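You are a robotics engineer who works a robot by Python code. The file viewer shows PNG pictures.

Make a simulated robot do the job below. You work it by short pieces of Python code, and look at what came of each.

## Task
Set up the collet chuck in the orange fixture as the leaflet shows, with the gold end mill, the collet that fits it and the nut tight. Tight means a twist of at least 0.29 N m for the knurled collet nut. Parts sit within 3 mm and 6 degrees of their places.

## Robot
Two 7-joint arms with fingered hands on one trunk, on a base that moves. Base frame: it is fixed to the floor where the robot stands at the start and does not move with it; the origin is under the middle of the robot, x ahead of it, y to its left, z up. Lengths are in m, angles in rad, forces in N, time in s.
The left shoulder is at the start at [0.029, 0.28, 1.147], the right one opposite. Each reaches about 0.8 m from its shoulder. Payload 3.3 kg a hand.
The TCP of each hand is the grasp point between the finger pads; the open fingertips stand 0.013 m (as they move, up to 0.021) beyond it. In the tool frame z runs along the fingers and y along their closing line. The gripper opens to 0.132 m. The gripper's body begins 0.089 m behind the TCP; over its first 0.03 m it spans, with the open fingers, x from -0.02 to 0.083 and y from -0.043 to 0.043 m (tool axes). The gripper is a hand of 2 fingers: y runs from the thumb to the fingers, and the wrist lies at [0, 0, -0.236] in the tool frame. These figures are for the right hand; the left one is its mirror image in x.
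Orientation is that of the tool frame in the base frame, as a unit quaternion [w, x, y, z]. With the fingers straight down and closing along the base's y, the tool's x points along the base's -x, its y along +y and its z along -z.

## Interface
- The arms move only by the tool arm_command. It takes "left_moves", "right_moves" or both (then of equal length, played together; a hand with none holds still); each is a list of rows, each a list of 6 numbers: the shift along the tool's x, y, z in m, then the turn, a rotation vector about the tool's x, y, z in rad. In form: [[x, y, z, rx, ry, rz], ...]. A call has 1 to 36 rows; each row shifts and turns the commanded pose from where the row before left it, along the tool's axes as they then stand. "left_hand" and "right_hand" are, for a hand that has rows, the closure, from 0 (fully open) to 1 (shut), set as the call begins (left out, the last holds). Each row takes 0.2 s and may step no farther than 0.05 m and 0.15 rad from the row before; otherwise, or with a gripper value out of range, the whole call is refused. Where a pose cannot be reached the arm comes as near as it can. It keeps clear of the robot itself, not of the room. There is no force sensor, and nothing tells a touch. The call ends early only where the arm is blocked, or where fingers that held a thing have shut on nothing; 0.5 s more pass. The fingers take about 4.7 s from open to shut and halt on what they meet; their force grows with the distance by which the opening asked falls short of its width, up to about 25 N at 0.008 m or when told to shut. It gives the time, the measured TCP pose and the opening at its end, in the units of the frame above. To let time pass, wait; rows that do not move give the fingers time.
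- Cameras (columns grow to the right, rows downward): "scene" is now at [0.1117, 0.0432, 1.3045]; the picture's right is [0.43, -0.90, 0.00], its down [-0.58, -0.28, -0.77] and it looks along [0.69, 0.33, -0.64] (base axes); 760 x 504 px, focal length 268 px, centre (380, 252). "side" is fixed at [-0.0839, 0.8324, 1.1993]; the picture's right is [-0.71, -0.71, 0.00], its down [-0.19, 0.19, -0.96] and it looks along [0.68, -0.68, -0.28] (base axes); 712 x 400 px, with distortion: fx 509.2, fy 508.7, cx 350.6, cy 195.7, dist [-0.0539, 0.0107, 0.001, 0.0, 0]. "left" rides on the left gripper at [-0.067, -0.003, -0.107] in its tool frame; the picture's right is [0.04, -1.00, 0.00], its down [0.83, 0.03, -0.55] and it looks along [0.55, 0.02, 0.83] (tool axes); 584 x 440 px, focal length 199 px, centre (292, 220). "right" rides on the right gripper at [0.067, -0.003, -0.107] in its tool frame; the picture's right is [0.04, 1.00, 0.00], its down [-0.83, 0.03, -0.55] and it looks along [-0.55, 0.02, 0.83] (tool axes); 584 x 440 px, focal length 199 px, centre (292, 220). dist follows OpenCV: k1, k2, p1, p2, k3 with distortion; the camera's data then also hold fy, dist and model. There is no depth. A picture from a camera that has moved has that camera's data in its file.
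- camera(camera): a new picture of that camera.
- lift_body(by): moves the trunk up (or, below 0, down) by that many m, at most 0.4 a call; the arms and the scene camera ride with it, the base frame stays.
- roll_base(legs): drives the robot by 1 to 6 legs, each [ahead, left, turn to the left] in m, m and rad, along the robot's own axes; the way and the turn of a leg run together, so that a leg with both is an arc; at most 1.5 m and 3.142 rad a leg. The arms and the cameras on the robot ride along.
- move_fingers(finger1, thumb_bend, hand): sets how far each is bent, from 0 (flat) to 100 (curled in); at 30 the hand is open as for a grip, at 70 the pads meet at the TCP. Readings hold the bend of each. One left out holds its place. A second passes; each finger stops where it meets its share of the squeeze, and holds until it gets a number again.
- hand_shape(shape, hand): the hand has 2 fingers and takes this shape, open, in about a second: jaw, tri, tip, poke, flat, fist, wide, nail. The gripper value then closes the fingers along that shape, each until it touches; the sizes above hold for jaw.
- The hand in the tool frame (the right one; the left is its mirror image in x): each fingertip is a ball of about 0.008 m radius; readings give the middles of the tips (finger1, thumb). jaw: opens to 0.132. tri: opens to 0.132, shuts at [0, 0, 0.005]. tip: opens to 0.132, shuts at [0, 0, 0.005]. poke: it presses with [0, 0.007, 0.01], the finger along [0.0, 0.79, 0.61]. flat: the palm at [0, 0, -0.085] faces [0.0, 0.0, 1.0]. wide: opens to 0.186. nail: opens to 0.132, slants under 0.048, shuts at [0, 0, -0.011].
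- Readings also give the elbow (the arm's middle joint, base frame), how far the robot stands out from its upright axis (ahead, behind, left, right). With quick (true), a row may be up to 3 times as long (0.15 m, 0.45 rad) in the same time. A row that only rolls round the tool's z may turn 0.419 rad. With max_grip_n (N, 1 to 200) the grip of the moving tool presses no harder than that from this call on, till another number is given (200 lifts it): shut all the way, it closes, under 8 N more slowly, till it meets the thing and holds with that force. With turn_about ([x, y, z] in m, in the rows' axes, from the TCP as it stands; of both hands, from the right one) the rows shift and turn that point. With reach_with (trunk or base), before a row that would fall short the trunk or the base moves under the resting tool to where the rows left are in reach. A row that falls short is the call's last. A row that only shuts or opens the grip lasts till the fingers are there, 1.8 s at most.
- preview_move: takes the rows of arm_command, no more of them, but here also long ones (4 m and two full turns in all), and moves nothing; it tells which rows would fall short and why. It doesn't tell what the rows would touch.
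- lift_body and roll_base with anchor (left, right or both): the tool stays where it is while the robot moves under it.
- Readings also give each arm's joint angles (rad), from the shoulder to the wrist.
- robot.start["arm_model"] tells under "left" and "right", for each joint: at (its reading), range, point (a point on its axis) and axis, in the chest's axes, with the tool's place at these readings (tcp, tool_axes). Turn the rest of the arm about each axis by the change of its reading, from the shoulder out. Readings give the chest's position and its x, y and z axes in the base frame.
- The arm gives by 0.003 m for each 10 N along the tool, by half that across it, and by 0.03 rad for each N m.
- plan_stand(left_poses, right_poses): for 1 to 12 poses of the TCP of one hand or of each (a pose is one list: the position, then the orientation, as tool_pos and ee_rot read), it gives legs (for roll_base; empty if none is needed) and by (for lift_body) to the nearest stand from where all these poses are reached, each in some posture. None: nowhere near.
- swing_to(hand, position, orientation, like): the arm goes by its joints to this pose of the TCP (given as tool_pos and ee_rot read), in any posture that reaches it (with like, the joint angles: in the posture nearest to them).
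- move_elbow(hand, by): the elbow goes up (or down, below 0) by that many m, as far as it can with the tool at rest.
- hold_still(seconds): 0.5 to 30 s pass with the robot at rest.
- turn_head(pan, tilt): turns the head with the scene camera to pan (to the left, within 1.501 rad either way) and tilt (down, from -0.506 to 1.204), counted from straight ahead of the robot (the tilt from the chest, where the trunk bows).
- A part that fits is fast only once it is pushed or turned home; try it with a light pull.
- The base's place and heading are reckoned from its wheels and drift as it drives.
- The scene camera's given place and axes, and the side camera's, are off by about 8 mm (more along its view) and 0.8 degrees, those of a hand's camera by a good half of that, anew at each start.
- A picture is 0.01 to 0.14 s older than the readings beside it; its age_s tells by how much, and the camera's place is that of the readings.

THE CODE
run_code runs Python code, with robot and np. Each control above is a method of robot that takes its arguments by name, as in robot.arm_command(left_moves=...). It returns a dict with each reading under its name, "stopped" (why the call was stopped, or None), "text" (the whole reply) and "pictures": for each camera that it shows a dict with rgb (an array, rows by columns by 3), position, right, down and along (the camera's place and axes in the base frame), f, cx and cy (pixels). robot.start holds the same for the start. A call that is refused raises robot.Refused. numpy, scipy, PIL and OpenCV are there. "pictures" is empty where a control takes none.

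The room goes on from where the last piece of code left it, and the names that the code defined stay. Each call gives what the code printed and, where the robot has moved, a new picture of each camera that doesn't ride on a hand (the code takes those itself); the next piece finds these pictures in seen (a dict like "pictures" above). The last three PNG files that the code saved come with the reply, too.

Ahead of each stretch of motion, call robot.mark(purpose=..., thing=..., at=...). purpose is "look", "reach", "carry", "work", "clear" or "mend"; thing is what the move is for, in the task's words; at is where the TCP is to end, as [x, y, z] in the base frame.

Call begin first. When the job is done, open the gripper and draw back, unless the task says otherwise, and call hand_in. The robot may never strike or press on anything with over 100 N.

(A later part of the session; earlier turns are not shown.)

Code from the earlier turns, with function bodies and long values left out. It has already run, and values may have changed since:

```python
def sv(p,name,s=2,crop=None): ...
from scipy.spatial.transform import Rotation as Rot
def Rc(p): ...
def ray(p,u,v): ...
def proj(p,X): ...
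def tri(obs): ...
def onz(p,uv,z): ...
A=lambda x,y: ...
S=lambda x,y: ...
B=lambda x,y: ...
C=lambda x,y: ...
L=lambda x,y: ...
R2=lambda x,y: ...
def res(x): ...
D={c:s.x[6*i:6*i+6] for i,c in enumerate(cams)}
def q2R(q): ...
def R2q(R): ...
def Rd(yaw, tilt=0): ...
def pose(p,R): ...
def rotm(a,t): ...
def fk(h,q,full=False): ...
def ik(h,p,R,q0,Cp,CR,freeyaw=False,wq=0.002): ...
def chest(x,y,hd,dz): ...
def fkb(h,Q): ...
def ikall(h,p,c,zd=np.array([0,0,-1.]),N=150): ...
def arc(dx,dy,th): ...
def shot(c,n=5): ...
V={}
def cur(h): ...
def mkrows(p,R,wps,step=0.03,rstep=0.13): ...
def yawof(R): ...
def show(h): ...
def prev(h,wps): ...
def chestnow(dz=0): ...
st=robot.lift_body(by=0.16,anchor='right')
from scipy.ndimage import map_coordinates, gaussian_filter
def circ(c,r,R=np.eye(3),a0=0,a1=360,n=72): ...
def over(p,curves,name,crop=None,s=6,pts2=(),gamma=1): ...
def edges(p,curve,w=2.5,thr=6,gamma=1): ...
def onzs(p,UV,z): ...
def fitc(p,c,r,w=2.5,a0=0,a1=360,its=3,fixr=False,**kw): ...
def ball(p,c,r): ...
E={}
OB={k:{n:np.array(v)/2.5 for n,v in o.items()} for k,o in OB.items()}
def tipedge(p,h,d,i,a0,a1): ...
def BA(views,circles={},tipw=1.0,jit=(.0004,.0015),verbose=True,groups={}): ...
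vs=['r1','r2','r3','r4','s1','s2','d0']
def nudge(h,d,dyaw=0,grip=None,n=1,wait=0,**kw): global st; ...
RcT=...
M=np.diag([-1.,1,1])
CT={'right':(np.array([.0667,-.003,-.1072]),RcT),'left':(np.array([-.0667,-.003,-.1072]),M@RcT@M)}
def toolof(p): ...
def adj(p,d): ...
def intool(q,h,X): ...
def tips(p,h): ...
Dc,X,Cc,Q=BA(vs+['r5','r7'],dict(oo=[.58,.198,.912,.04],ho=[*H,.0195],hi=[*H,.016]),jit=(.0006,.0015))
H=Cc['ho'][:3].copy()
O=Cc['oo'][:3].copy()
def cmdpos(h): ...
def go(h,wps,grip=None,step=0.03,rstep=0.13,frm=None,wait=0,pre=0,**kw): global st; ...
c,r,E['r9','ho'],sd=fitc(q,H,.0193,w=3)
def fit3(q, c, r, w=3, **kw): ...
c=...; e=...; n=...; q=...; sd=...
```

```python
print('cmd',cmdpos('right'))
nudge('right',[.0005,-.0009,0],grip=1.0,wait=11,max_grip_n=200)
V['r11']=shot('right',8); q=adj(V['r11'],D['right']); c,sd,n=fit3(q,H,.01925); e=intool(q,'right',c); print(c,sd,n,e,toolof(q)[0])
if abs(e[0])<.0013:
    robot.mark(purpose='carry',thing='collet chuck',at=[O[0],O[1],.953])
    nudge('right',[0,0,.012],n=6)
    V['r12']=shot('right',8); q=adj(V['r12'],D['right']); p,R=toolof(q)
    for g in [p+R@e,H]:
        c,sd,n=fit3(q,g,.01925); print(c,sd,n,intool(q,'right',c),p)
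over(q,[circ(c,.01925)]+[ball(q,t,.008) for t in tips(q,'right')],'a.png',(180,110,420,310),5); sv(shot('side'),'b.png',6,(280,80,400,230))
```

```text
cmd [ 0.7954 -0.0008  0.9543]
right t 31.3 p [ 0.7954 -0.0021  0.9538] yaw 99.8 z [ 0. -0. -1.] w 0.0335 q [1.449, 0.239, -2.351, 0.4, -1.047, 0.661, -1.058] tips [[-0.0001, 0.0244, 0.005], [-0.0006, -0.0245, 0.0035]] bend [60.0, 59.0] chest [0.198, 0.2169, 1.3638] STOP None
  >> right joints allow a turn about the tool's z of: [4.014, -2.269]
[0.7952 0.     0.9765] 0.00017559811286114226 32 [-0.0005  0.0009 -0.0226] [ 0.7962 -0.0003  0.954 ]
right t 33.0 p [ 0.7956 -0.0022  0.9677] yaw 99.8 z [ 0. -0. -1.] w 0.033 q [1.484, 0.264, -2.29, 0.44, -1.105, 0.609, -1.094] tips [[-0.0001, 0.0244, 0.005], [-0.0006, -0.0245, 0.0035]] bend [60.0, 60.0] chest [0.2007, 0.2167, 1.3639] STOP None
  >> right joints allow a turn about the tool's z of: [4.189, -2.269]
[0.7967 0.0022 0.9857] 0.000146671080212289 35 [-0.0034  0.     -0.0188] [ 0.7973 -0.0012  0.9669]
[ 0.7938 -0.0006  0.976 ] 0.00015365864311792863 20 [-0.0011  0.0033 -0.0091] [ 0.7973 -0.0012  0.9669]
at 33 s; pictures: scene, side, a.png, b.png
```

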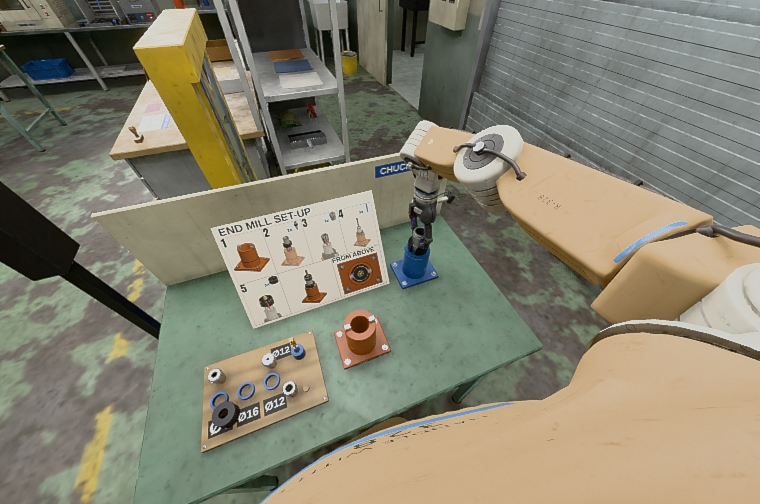

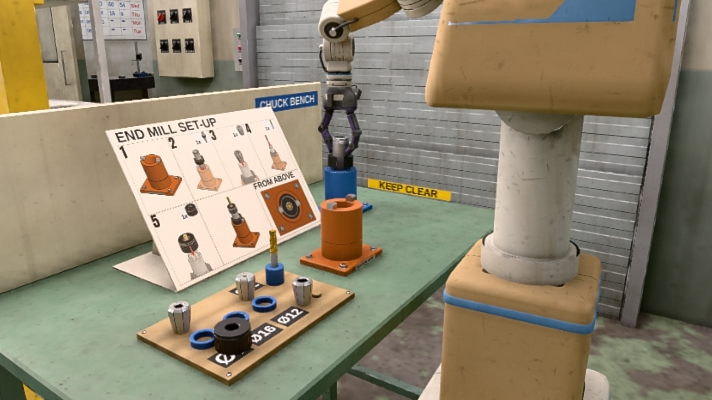

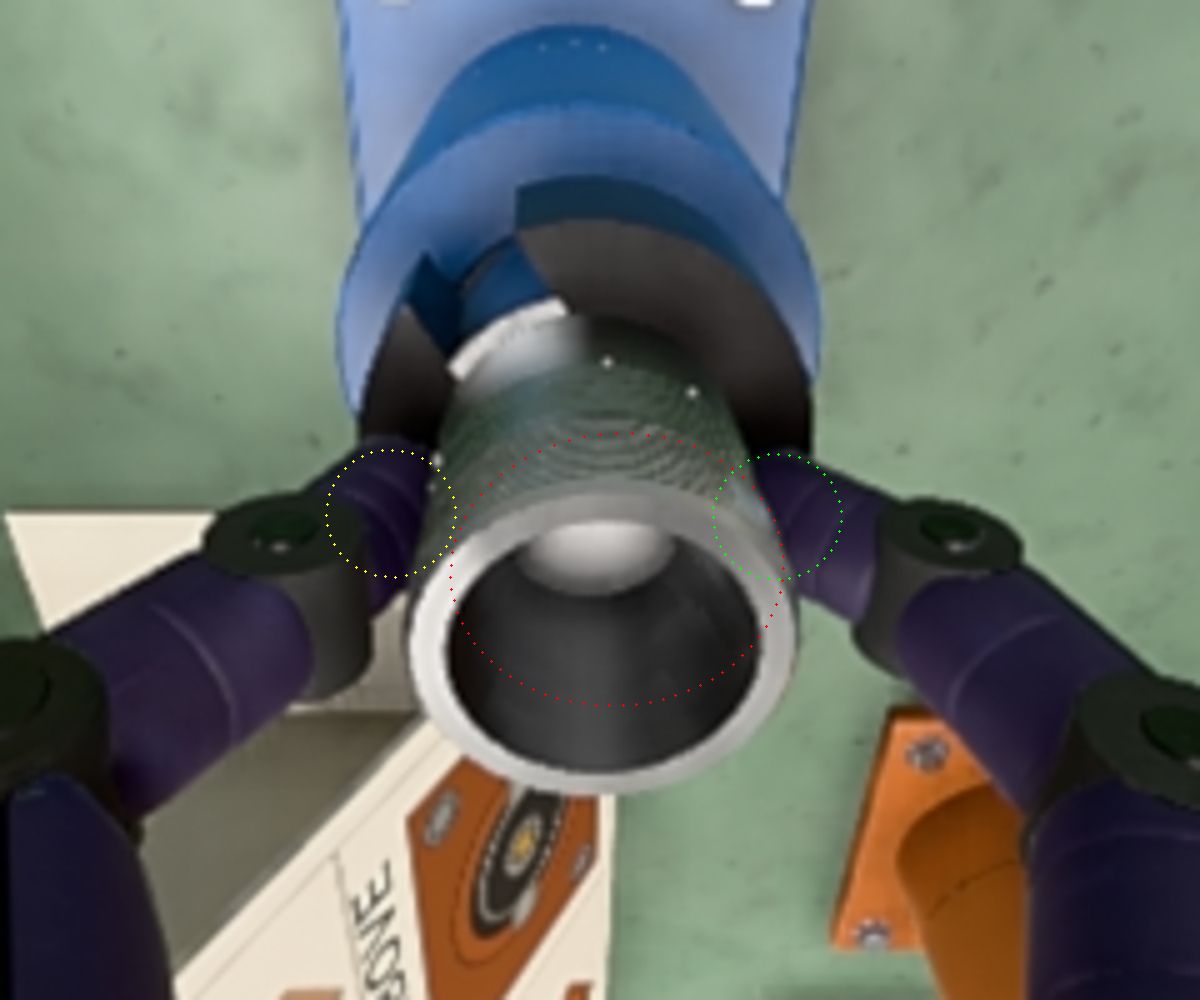

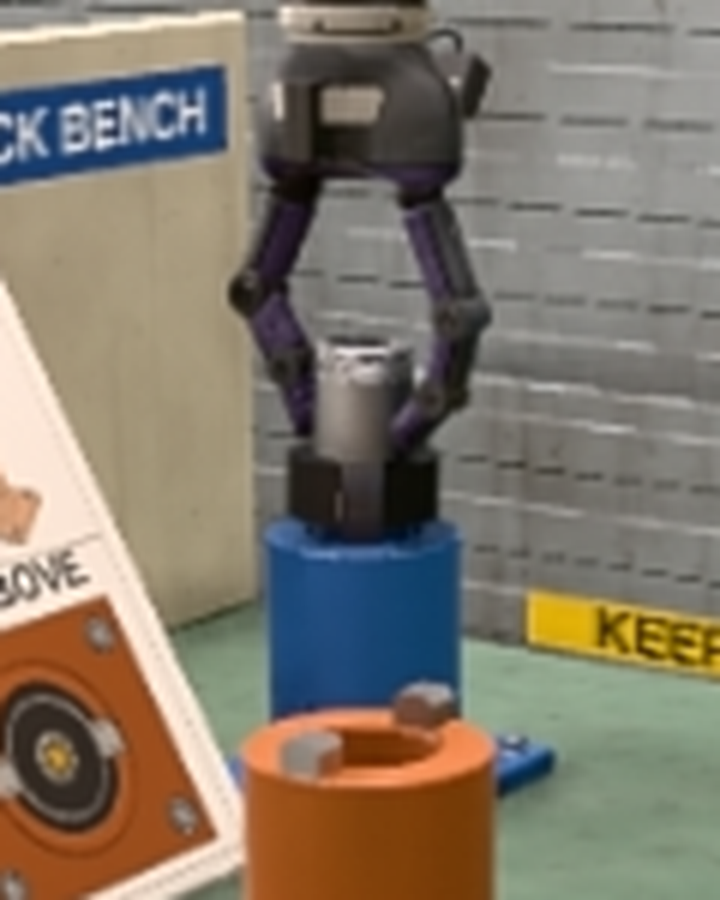

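```python
from scipy.optimize import minimize
def ringfit(q,c0,rs,span=.006,a0=0,a1=355,R=np.eye(3),fixz=False,gamma=1,spanz=None):
    # rs: list of (radius, dz, sign) ; sign +1: brighter inside, -1: darker inside, 0: any colour edge
    im=255*(q['rgb']/255.)**gamma; g=gaussian_filter(im,(.5,.5,0)); px=np.linalg.norm(c0-q['position'])/q['f']; 
    def score(c,d=.6,order=1):
        s=0
        for e in rs:
            r,dz,sg=e[:3]; b0,b1=e[3:5] if len(e)>3 else (a0,a1); v=[]
            for rr in (r-d*px,r+d*px):
                uv=proj(q,circ(c+R@[0,0,dz],rr,R,b0,b1)); v.append(np.stack([map_coordinates(g[...,k],[uv[:,1]-.5,uv[:,0]-.5],order=1) for k in range(3)],-1))
            df=v[0]-v[1]; x=sg*df.mean(1) if sg else np.linalg.norm(df,axis=1)/1.7; s+=np.mean(np.sign(x)*np.sqrt(np.abs(x)+4)-2*np.sign(x))
        return s
    c0=np.array(c0,float); ray_=(c0-q['position'])/(c0[2]-q['position'][2]); gs=np.arange(-span,span+1e-9,px*1.3); sz=span if spanz is None else spanz
    best=max(((score(c0+[x,y,0]+ray_*z,1.2),x,y,z) for x in gs for y in gs for z in ([0] if fixz else [-sz,0,sz])))
    f=lambda v:-score(c0+[v[0]*1e-3,v[1]*1e-3,0]+(0 if fixz else ray_*v[2]*3e-3)); x0=np.array(best[1:])*[1e3,1e3,1e3/3]
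    s=minimize(f,x0,method='Nelder-Mead',options=dict(initial_simplex=x0+np.r_[np.zeros((1,3)),.5*np.eye(3)],xatol=.01,fatol=1e-4)); v=s.x
    return c0+[v[0]*1e-3,v[1]*1e-3,0]+(0 if fixz else ray_*v[2]*3e-3),-s.fun
NOSE=[(.01925,0,1),(.0159,0,-1)]
for k in ['r9','r10','r11','r12']:
    q=adj(V[k],D['right']); p,R=toolof(q); c,sc=ringfit(q,p+R@[0,0,-.026],NOSE); print(k,c,intool(q,'right',c),round(sc,1))
nudge('right',[0,0,.02],n=5,wait=2)
V['r13']=shot('right',8); q=adj(V['r13'],D['right']); p,R=toolof(q); c,sc=ringfit(q,p+R@[0,0,-.026],NOSE); print(c,intool(q,'right',c),round(sc,1))
over(q,[circ(c,.01925)]+[ball(q,t,.008) for t in tips(q,'right')],'a.png',(180,110,420,310),5); sv(shot('side'),'b.png',6,(280,70,400,220))
```

```text
r9 [ 0.7946 -0.0024  0.9798] [-0.0026 -0.0017 -0.0267] 9.2
r10 [ 0.7954 -0.002   0.9803] [ 0.0017 -0.0008 -0.0262] 8.3
r11 [ 0.7962 -0.0007  0.9808] [ 0.0004  0.     -0.0268] 8.6
r12 [ 0.7966 -0.0025  0.9931] [ 0.0012  0.0009 -0.0262] 8.7
right t 35.2 p [ 0.7962 -0.0033  0.9861] yaw 99.8 z [-0.0028 -0.0002 -1.    ] w 0.033 q [1.522, 0.286, -2.185, 0.45, -1.211, 0.531, -1.175] tips [[-0.0001, 0.0244, 0.005], [-0.0006, -0.0245, 0.0035]] bend [60.0, 60.0] chest [0.1998, 0.2165, 1.3617] STOP None
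  >> right joints allow a turn about the tool's z of: [4.189, -2.269]
[ 0.7958 -0.0046  1.0128] [ 0.0016  0.0008 -0.0264] 9.1
at 35 s; pictures: scene, side, a.png, b.png
```

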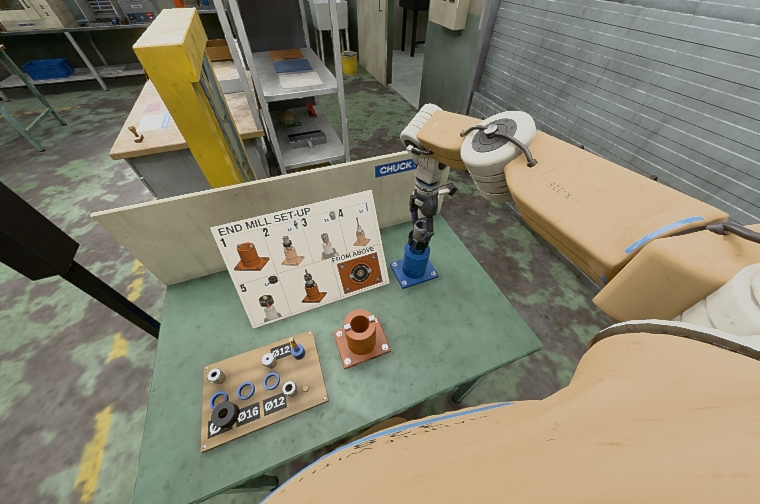

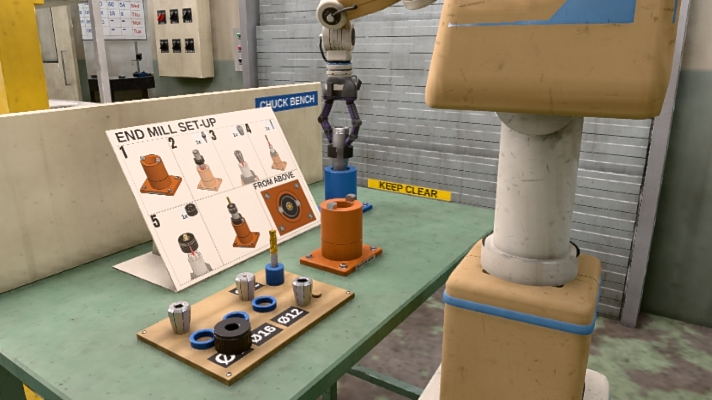

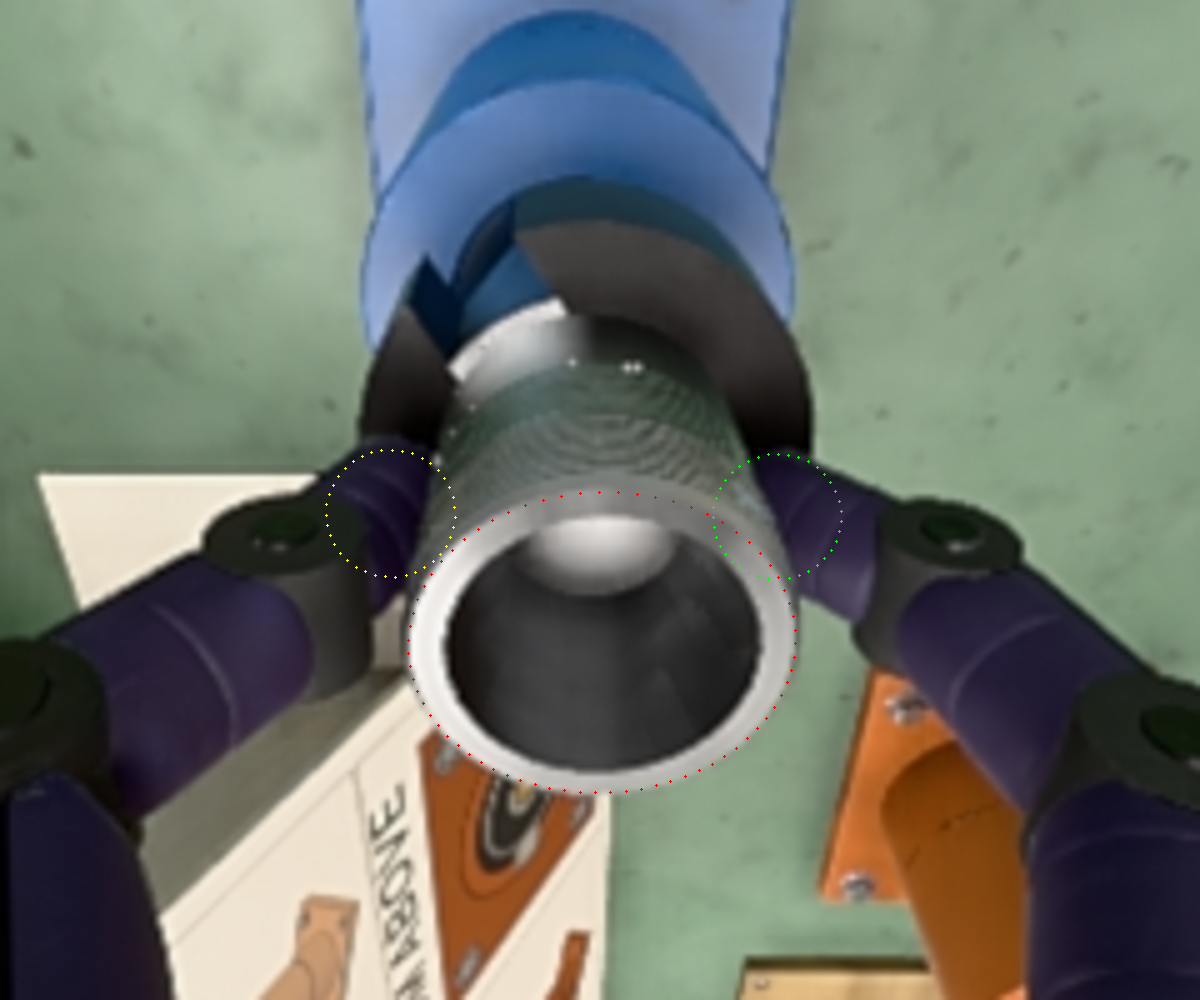

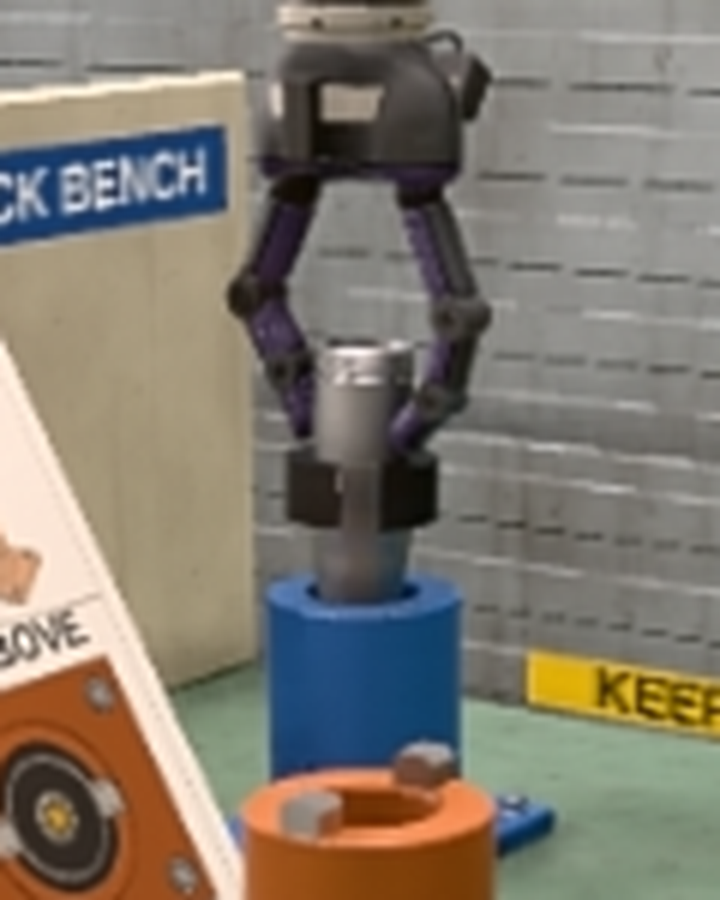

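```python
q=adj(V['r13'],D['right']); p,R=toolof(q); c,sc=ringfit(q,p+R@[0,0,-.026],NOSE)
cf,sc=ringfit(q,c-[0,0,.045],[(.0315,0,0,215,295),(.0315,0,0,335,350),(.0315,-.025,0,250,295)],span=.002); print(cf,intool(q,'right',cf))
sl=onzs(q,np.array([(516,230),(407,305)])/5+[180,110],cf[2]); m=sl.mean(0)-cf; d=sl[0]-sl[1]; print(np.linalg.norm(d),np.degrees(np.arctan2(m[1],m[0]))+180,np.degrees(np.arctan2(d[1],d[0]))+270)
prev('right',[([.796,-.002,1.06],Rd(100)),([O[0],O[1],1.06],Rd(65)),([O[0],O[1],.953],Rd(65))])
nudge('right',[0,0,.072],n=9)
V['d14']=shot('side'); sv(V['d14'],'b.png',6,(280,60,400,220))
```

```text
[ 0.7961 -0.0036  0.968 ] [0.0006 0.0004 0.0184]
0.01684552882686629 133.5960294897725 135.90310058772405
every row is in reach
right fingertips at the last pose, as now bent (base frame): [[0.56, 0.21, 0.947], [0.605, 0.189, 0.949]]
right t 37.5 p [ 0.7966 -0.0036  1.0577] yaw 99.8 z [-0.0028 -0.0002 -1.    ] w 0.033 q [1.712, 0.351, -2.187, 0.635, -1.318, 0.531, -1.141] tips [[-0.0001, 0.0244, 0.005], [-0.0006, -0.0245, 0.0035]] bend [60.0, 60.0] chest [0.1999, 0.2155, 1.3622] STOP None
  >> right joints allow a turn about the tool's z of: [4.363, -2.094]
at 38 s; pictures: scene, side, b.png
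```

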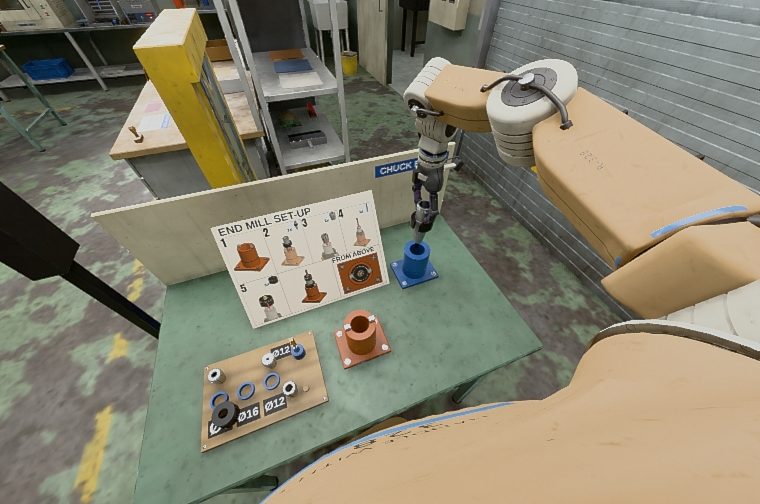

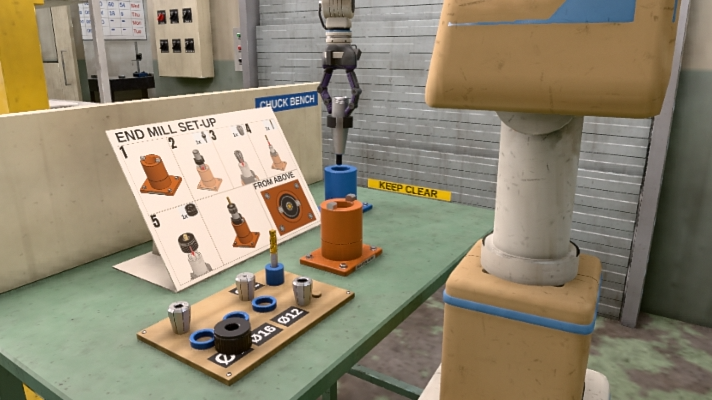

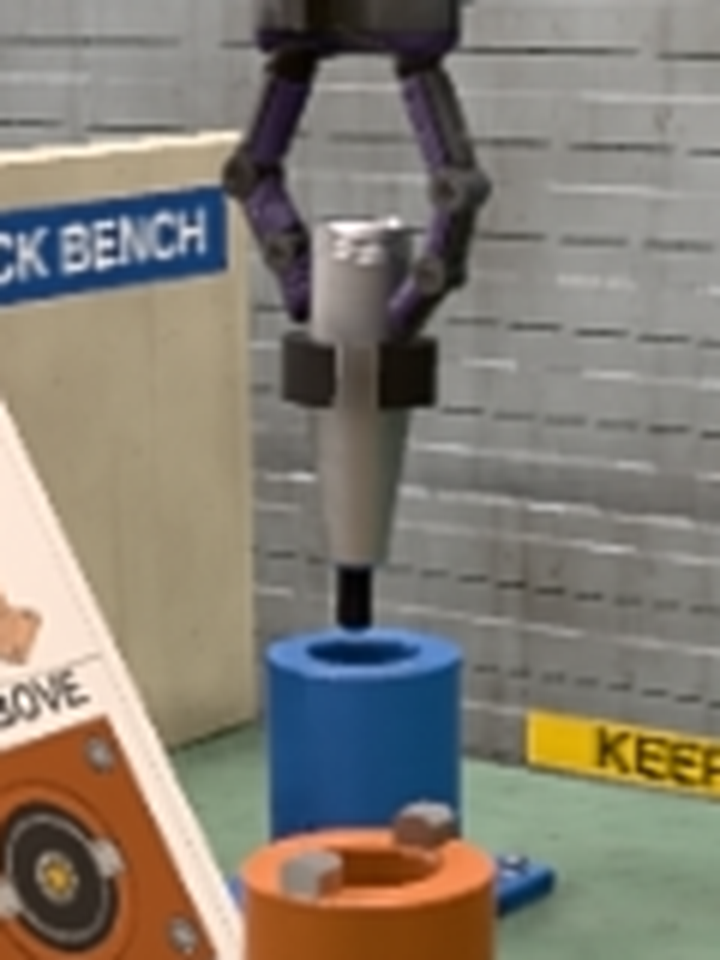

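```python
from scipy.interpolate import CubicSpline, PchipInterpolator
def smooth(h,pts_,R1,n,grip=None,wait=0,rspan=(0,1),**kw):
    # a flowing path through pts_ with eased speed, n rows
    global st
    p,R=cmdpos(h),cur(h)[1]; P=np.array([p]+[np.array(a,float) for a in pts_]); s=np.r_[0,np.cumsum(np.linalg.norm(np.diff(P,axis=0),axis=1))]; s/=s[-1]
    f=PchipInterpolator(s,P); t=np.arange(1,n+1)/n; u=0.25*t+0.75*(3*t**2-2*t**3)
    rv=R1 if np.shape(R1)==(3,) else Rot.from_matrix(R.T@R1).as_rotvec(); ur=np.clip((t-rspan[0])/(rspan[1]-rspan[0]),0,1)
    rows=mkrows(p,R,[(f(a),R@Rot.from_rotvec(rv*b).as_matrix()) for a,b in zip(u,ur)],.049,.149)+[[0]*6]*wait
    pv=robot.preview_move(**{h+'_moves':rows})['text']
    if 'every row is in reach' not in pv: print('NOT MOVED',pv); return False
    a={h+'_moves':rows}
    if grip is not None: a[h+'_hand']=grip
    st=robot.arm_command(**a,**kw); show(h); return not st['stopped']
def upright(yaw,ax):
    # tool orientation that makes the tool-frame direction ax point straight down
    ax=np.array(ax)/np.linalg.norm(ax); return Rd(yaw)@Rot.from_rotvec(np.cross(ax,[0,0,1])).as_matrix()
Rp=upright(66.5,[-.02,-.005,1])
smooth('right',[[.785,.006,1.071],[.69,.095,1.078],[O[0],O[1],1.068]],Rp,18,wait=2)
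V['r15']=shot('right',8); q=adj(V['r15'],D['right']); p,R=toolof(q); c,sc=ringfit(q,p+R@[0,0,-.026],NOSE); print(c,intool(q,'right',c),round(sc,1))
over(q,[circ(c,.01925),circ(O,.0397)],'a.png',(180,70,420,310),5); sv(shot('side'),'b.png',6,(280,60,400,240))
```

```text
right t 42.4 p [0.5843 0.1983 1.0664] yaw 66.8 z [-0.0101 -0.021  -0.9997] w 0.0331 q [1.864, 0.182, -1.96, 1.73, -1.211, 0.243, 0.654] tips [[-0.0001, 0.0244, 0.005], [-0.0006, -0.0245, 0.0035]] bend [60.0, 60.0] chest [0.1986, 0.2185, 1.3631] STOP None
  >> right joints allow a turn about the tool's z of: [2.443, -3.84]
[0.5835 0.1977 1.0922] [ 0.0018  0.0007 -0.0259] 9.0
at 42 s; pictures: scene, side, a.png, b.png
```

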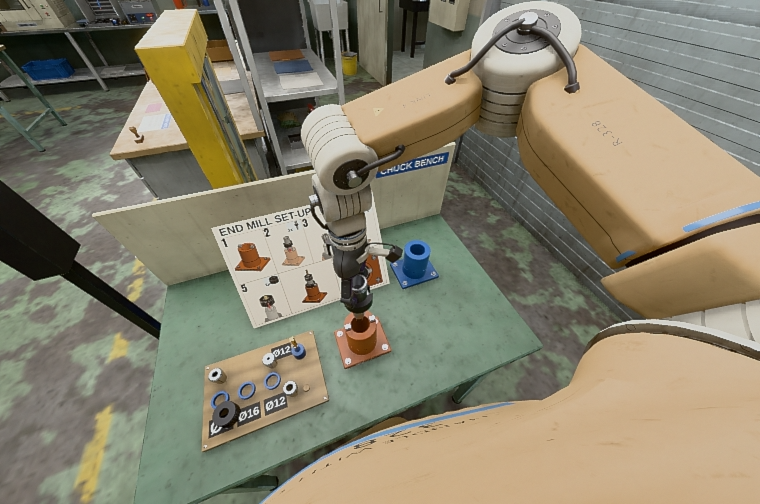

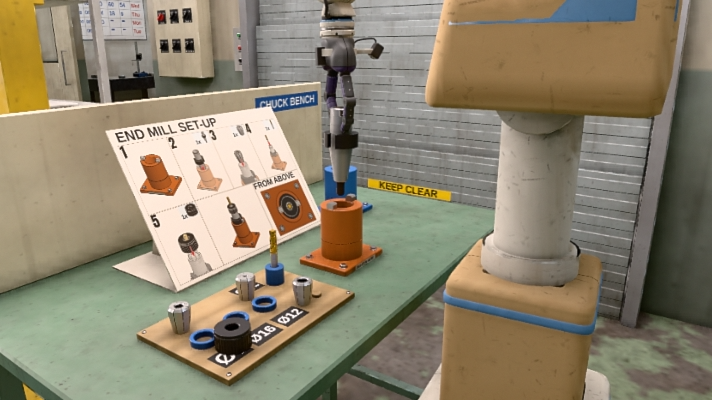

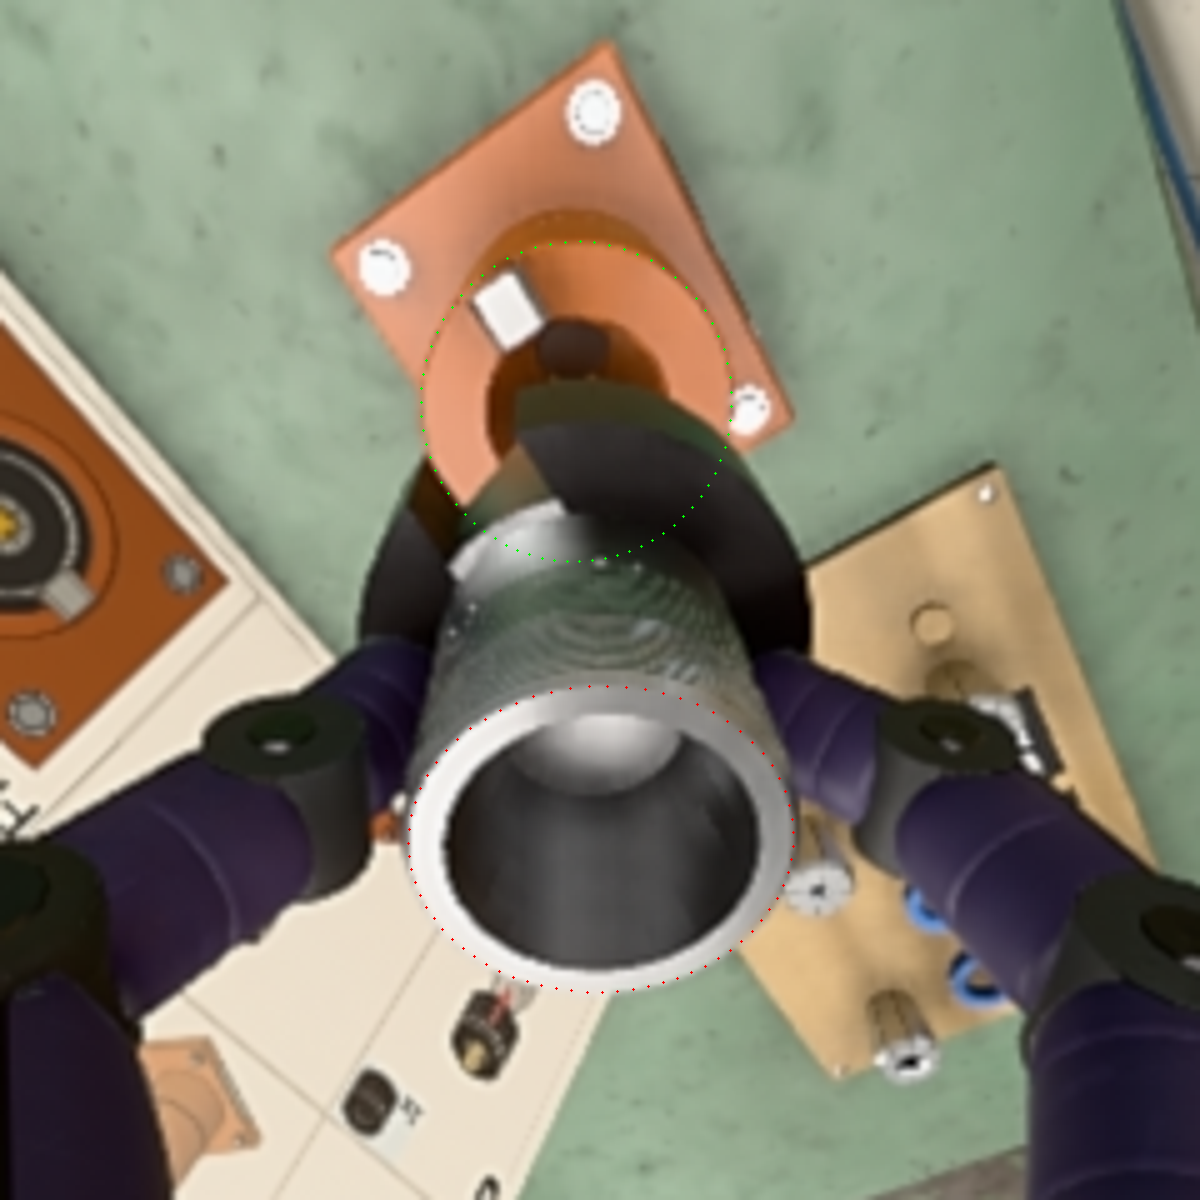

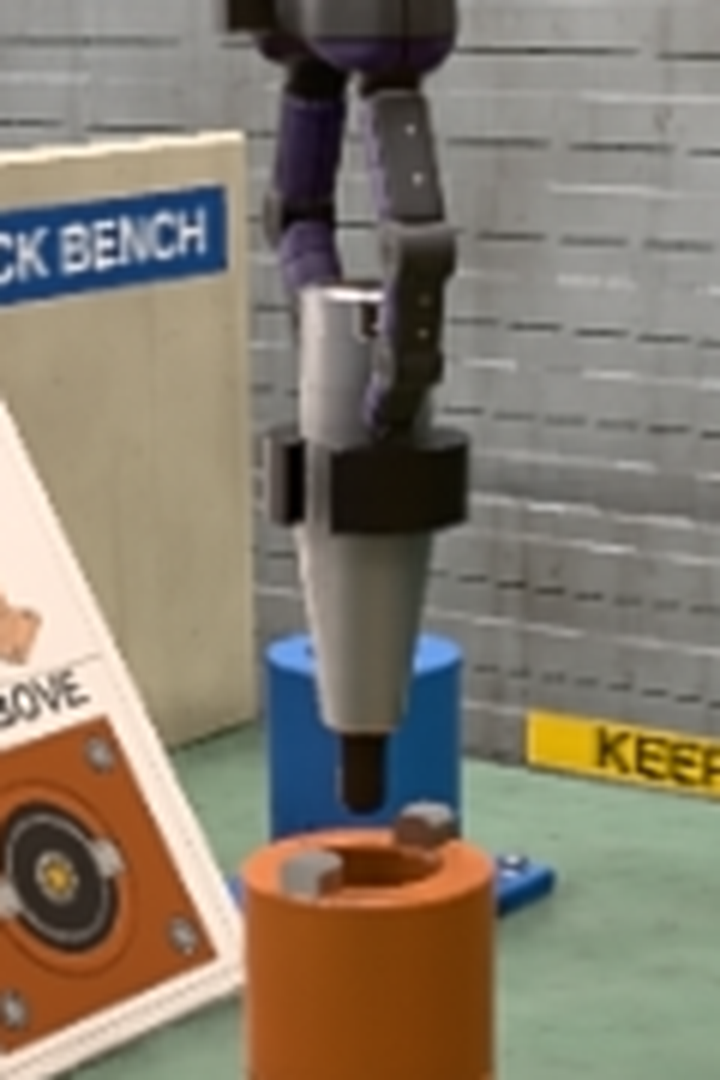

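```python
Rp=upright(66.5,[-.025,-.005,1])
smooth('right',[[O[0]-.0003,O[1],.971]],Rp,9,wait=2)
V['r16']=shot('right',8); q=adj(V['r16'],D['right']); p,R=toolof(q); c,sc=ringfit(q,p+R@[0,0,-.026],NOSE); print(c,intool(q,'right',c),round(sc,1))
cf,sc=ringfit(q,c-[0,0,.045],[(.0315,0,0,180,260),(.0315,0,0,300,315),(.0315,-.025,0,215,260)],span=.002,fixz=True); print('flange',cf,intool(q,'right',cf))
co,sc=ringfit(q,O,[(.0398,0,0,170,325)],span=.002,fixz=True); print('fixture',co)
def rect(c,yaw,x0,x1,y):
    a=np.radians(yaw); u=np.array([np.cos(a),np.sin(a),0]); v=np.array([-u[1],u[0],0]); return np.array([c+u*x+v*s for x in np.linspace(x0,x1,15) for s in(-y,y)])
over(q,[circ(c,.01925),circ(co,.0398),circ(cf,.0315),rect(cf-[0,0,.025],281.2,.022,.0305,.008),rect(co+[0,0,.009],281.2,.024,.038,.0065)],'a.png',(230,110,370,230),9,gamma=.7); sv(shot('side'),'b.png',8,(290,130,390,240))
```

```text
right t 44.6 p [0.583  0.1974 0.9693] yaw 66.3 z [-0.0113 -0.0193 -0.9997] w 0.032 q [1.655, 0.124, -2.094, 1.602, -1.073, 0.079, 0.604] tips [[-0.0001, 0.0244, 0.005], [0.0001, -0.0248, 0.0052]] bend [60.0, 60.0] chest [0.1975, 0.2181, 1.3626] STOP None
  >> right joints allow a turn about the tool's z of: [2.443, -3.84]
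[0.5816 0.1975 0.9946] [ 0.0019  0.0002 -0.026 ] 10.6
flange [0.5816 0.1979 0.9496] [0.0005 0.0002 0.019 ]
fixture [0.5823 0.1993 0.9097]
at 45 s; pictures: scene, side, a.png, b.png
```

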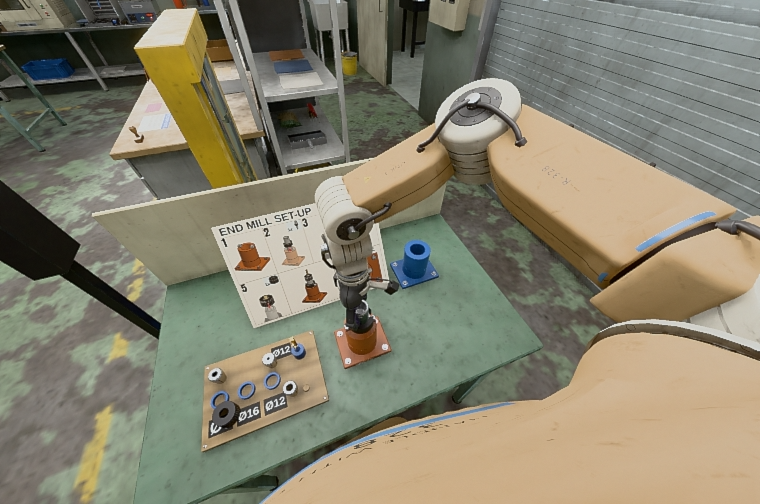

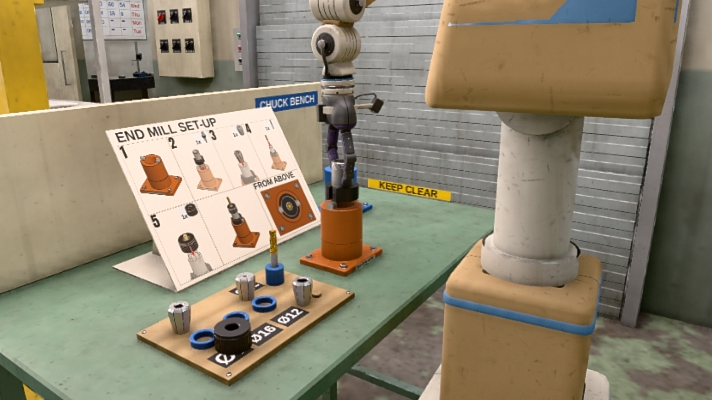

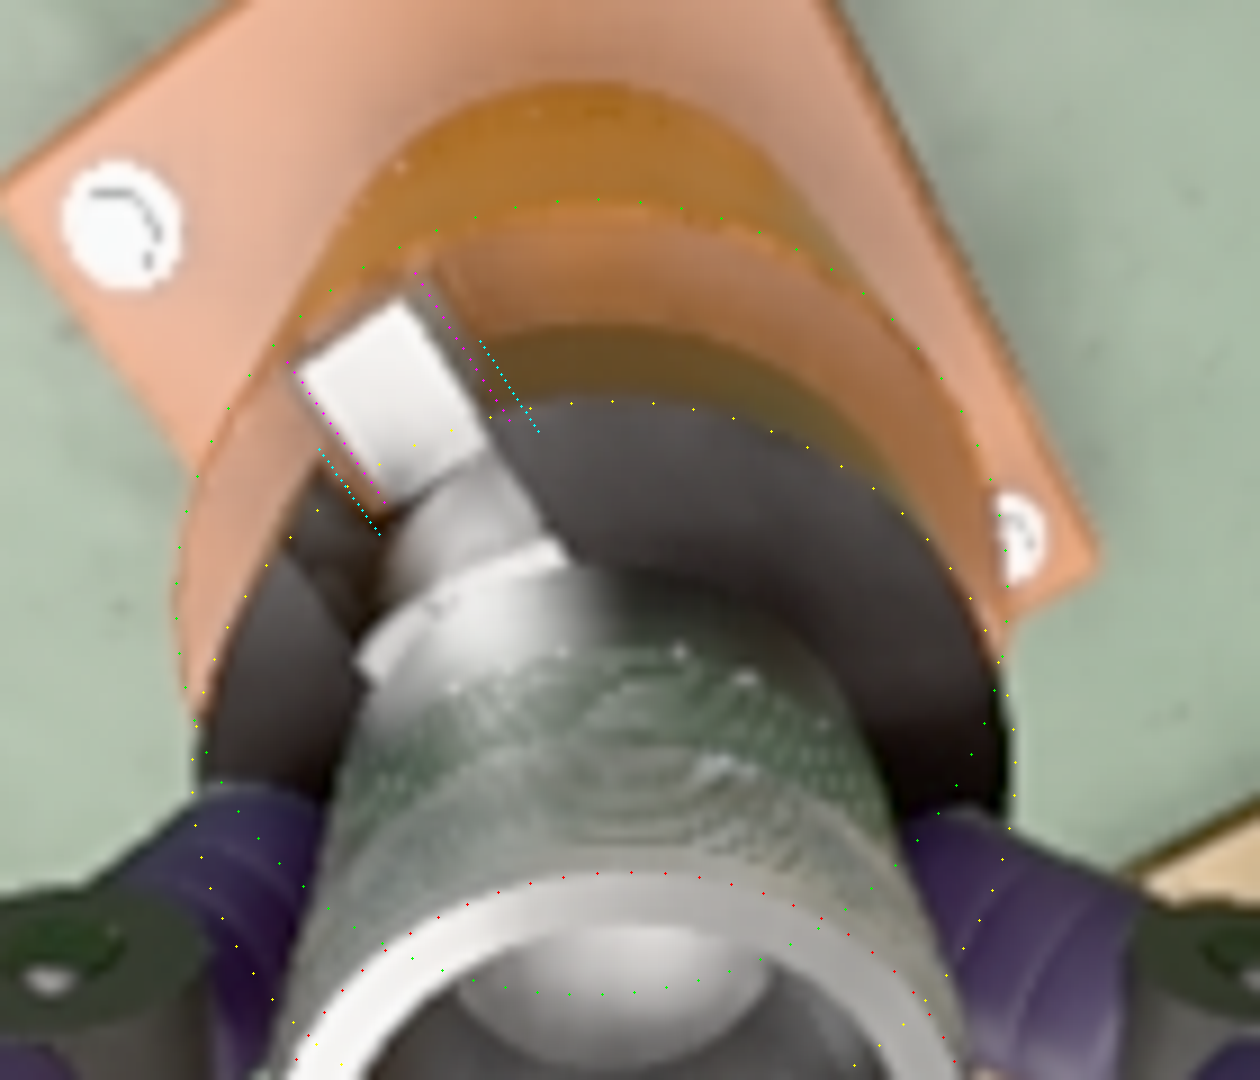

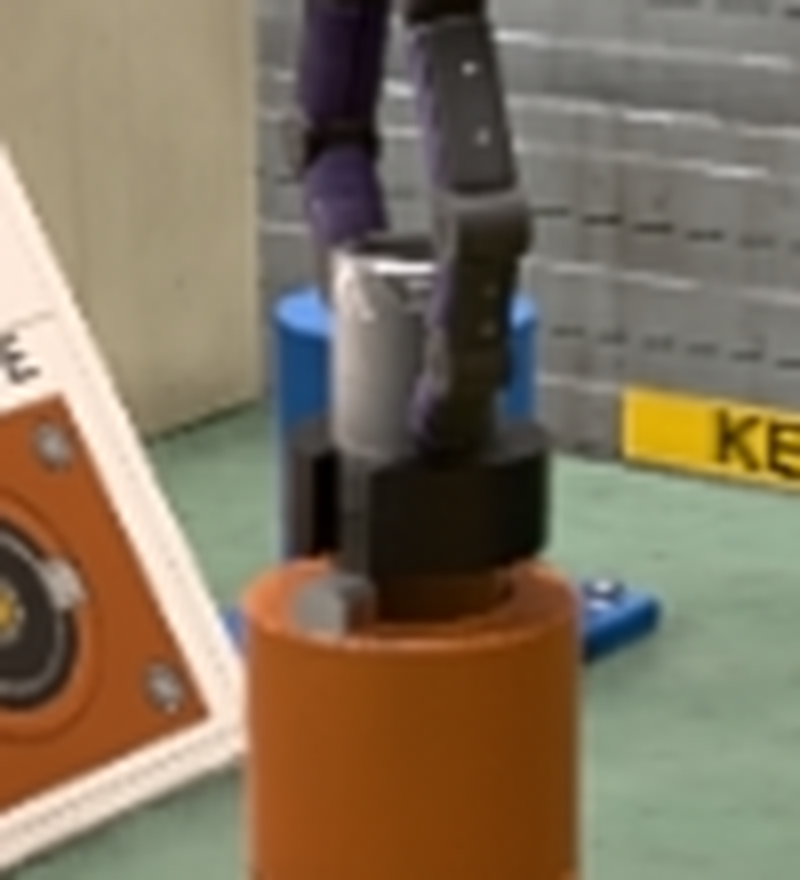

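```python
print(cmdpos('right'))
p,R=cur('right')
go('right',[(p+[.0006,.0009,-.004],R),(p+[.0006,.0009,-.0185],R,.003)],frm=(p,R),wait=2)
V['r17']=shot('right',8); q=adj(V['r17'],D['right']); p,R=toolof(q); c,sc=ringfit(q,p+R@[0,0,-.026],NOSE); print(c,intool(q,'right',c),round(sc,1))
cf,sc=ringfit(q,c-[0,0,.045],[(.0315,0,0,180,260),(.0315,0,0,300,315),(.0315,-.025,0,215,260)],span=.002,fixz=True); print('flange',cf,intool(q,'right',cf))
co,sc=ringfit(q,O,[(.0398,0,0,170,325)],span=.002,fixz=True); print('fixture',co)
over(q,[circ(c,.01925),circ(co,.0398),circ(cf,.0315)],'a.png',(230,110,370,230),9,gamma=.7); sv(shot('side'),'b.png',8,(290,130,390,240))
```

```text
[0.5829 0.1993 0.9712]
right t 46.3 p [0.5835 0.2008 0.9537] yaw 66.5 z [-0.0102 -0.021  -0.9997] w 0.032 q [1.618, 0.105, -2.11, 1.555, -1.056, 0.065, 0.581] tips [[-0.0001, 0.0244, 0.005], [0.0001, -0.0248, 0.0052]] bend [60.0, 60.0] chest [0.1983, 0.2166, 1.3634] STOP None
  >> right joints allow a turn about the tool's z of: [2.618, -3.84]
[0.5832 0.2004 0.98  ] [ 0.0013  0.0004 -0.026 ] 10.7
flange [0.583  0.1998 0.935 ] [0.0008 0.0003 0.019 ]
fixture [0.5831 0.1986 0.9097]
at 46 s; pictures: scene, side, a.png, b.png
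```

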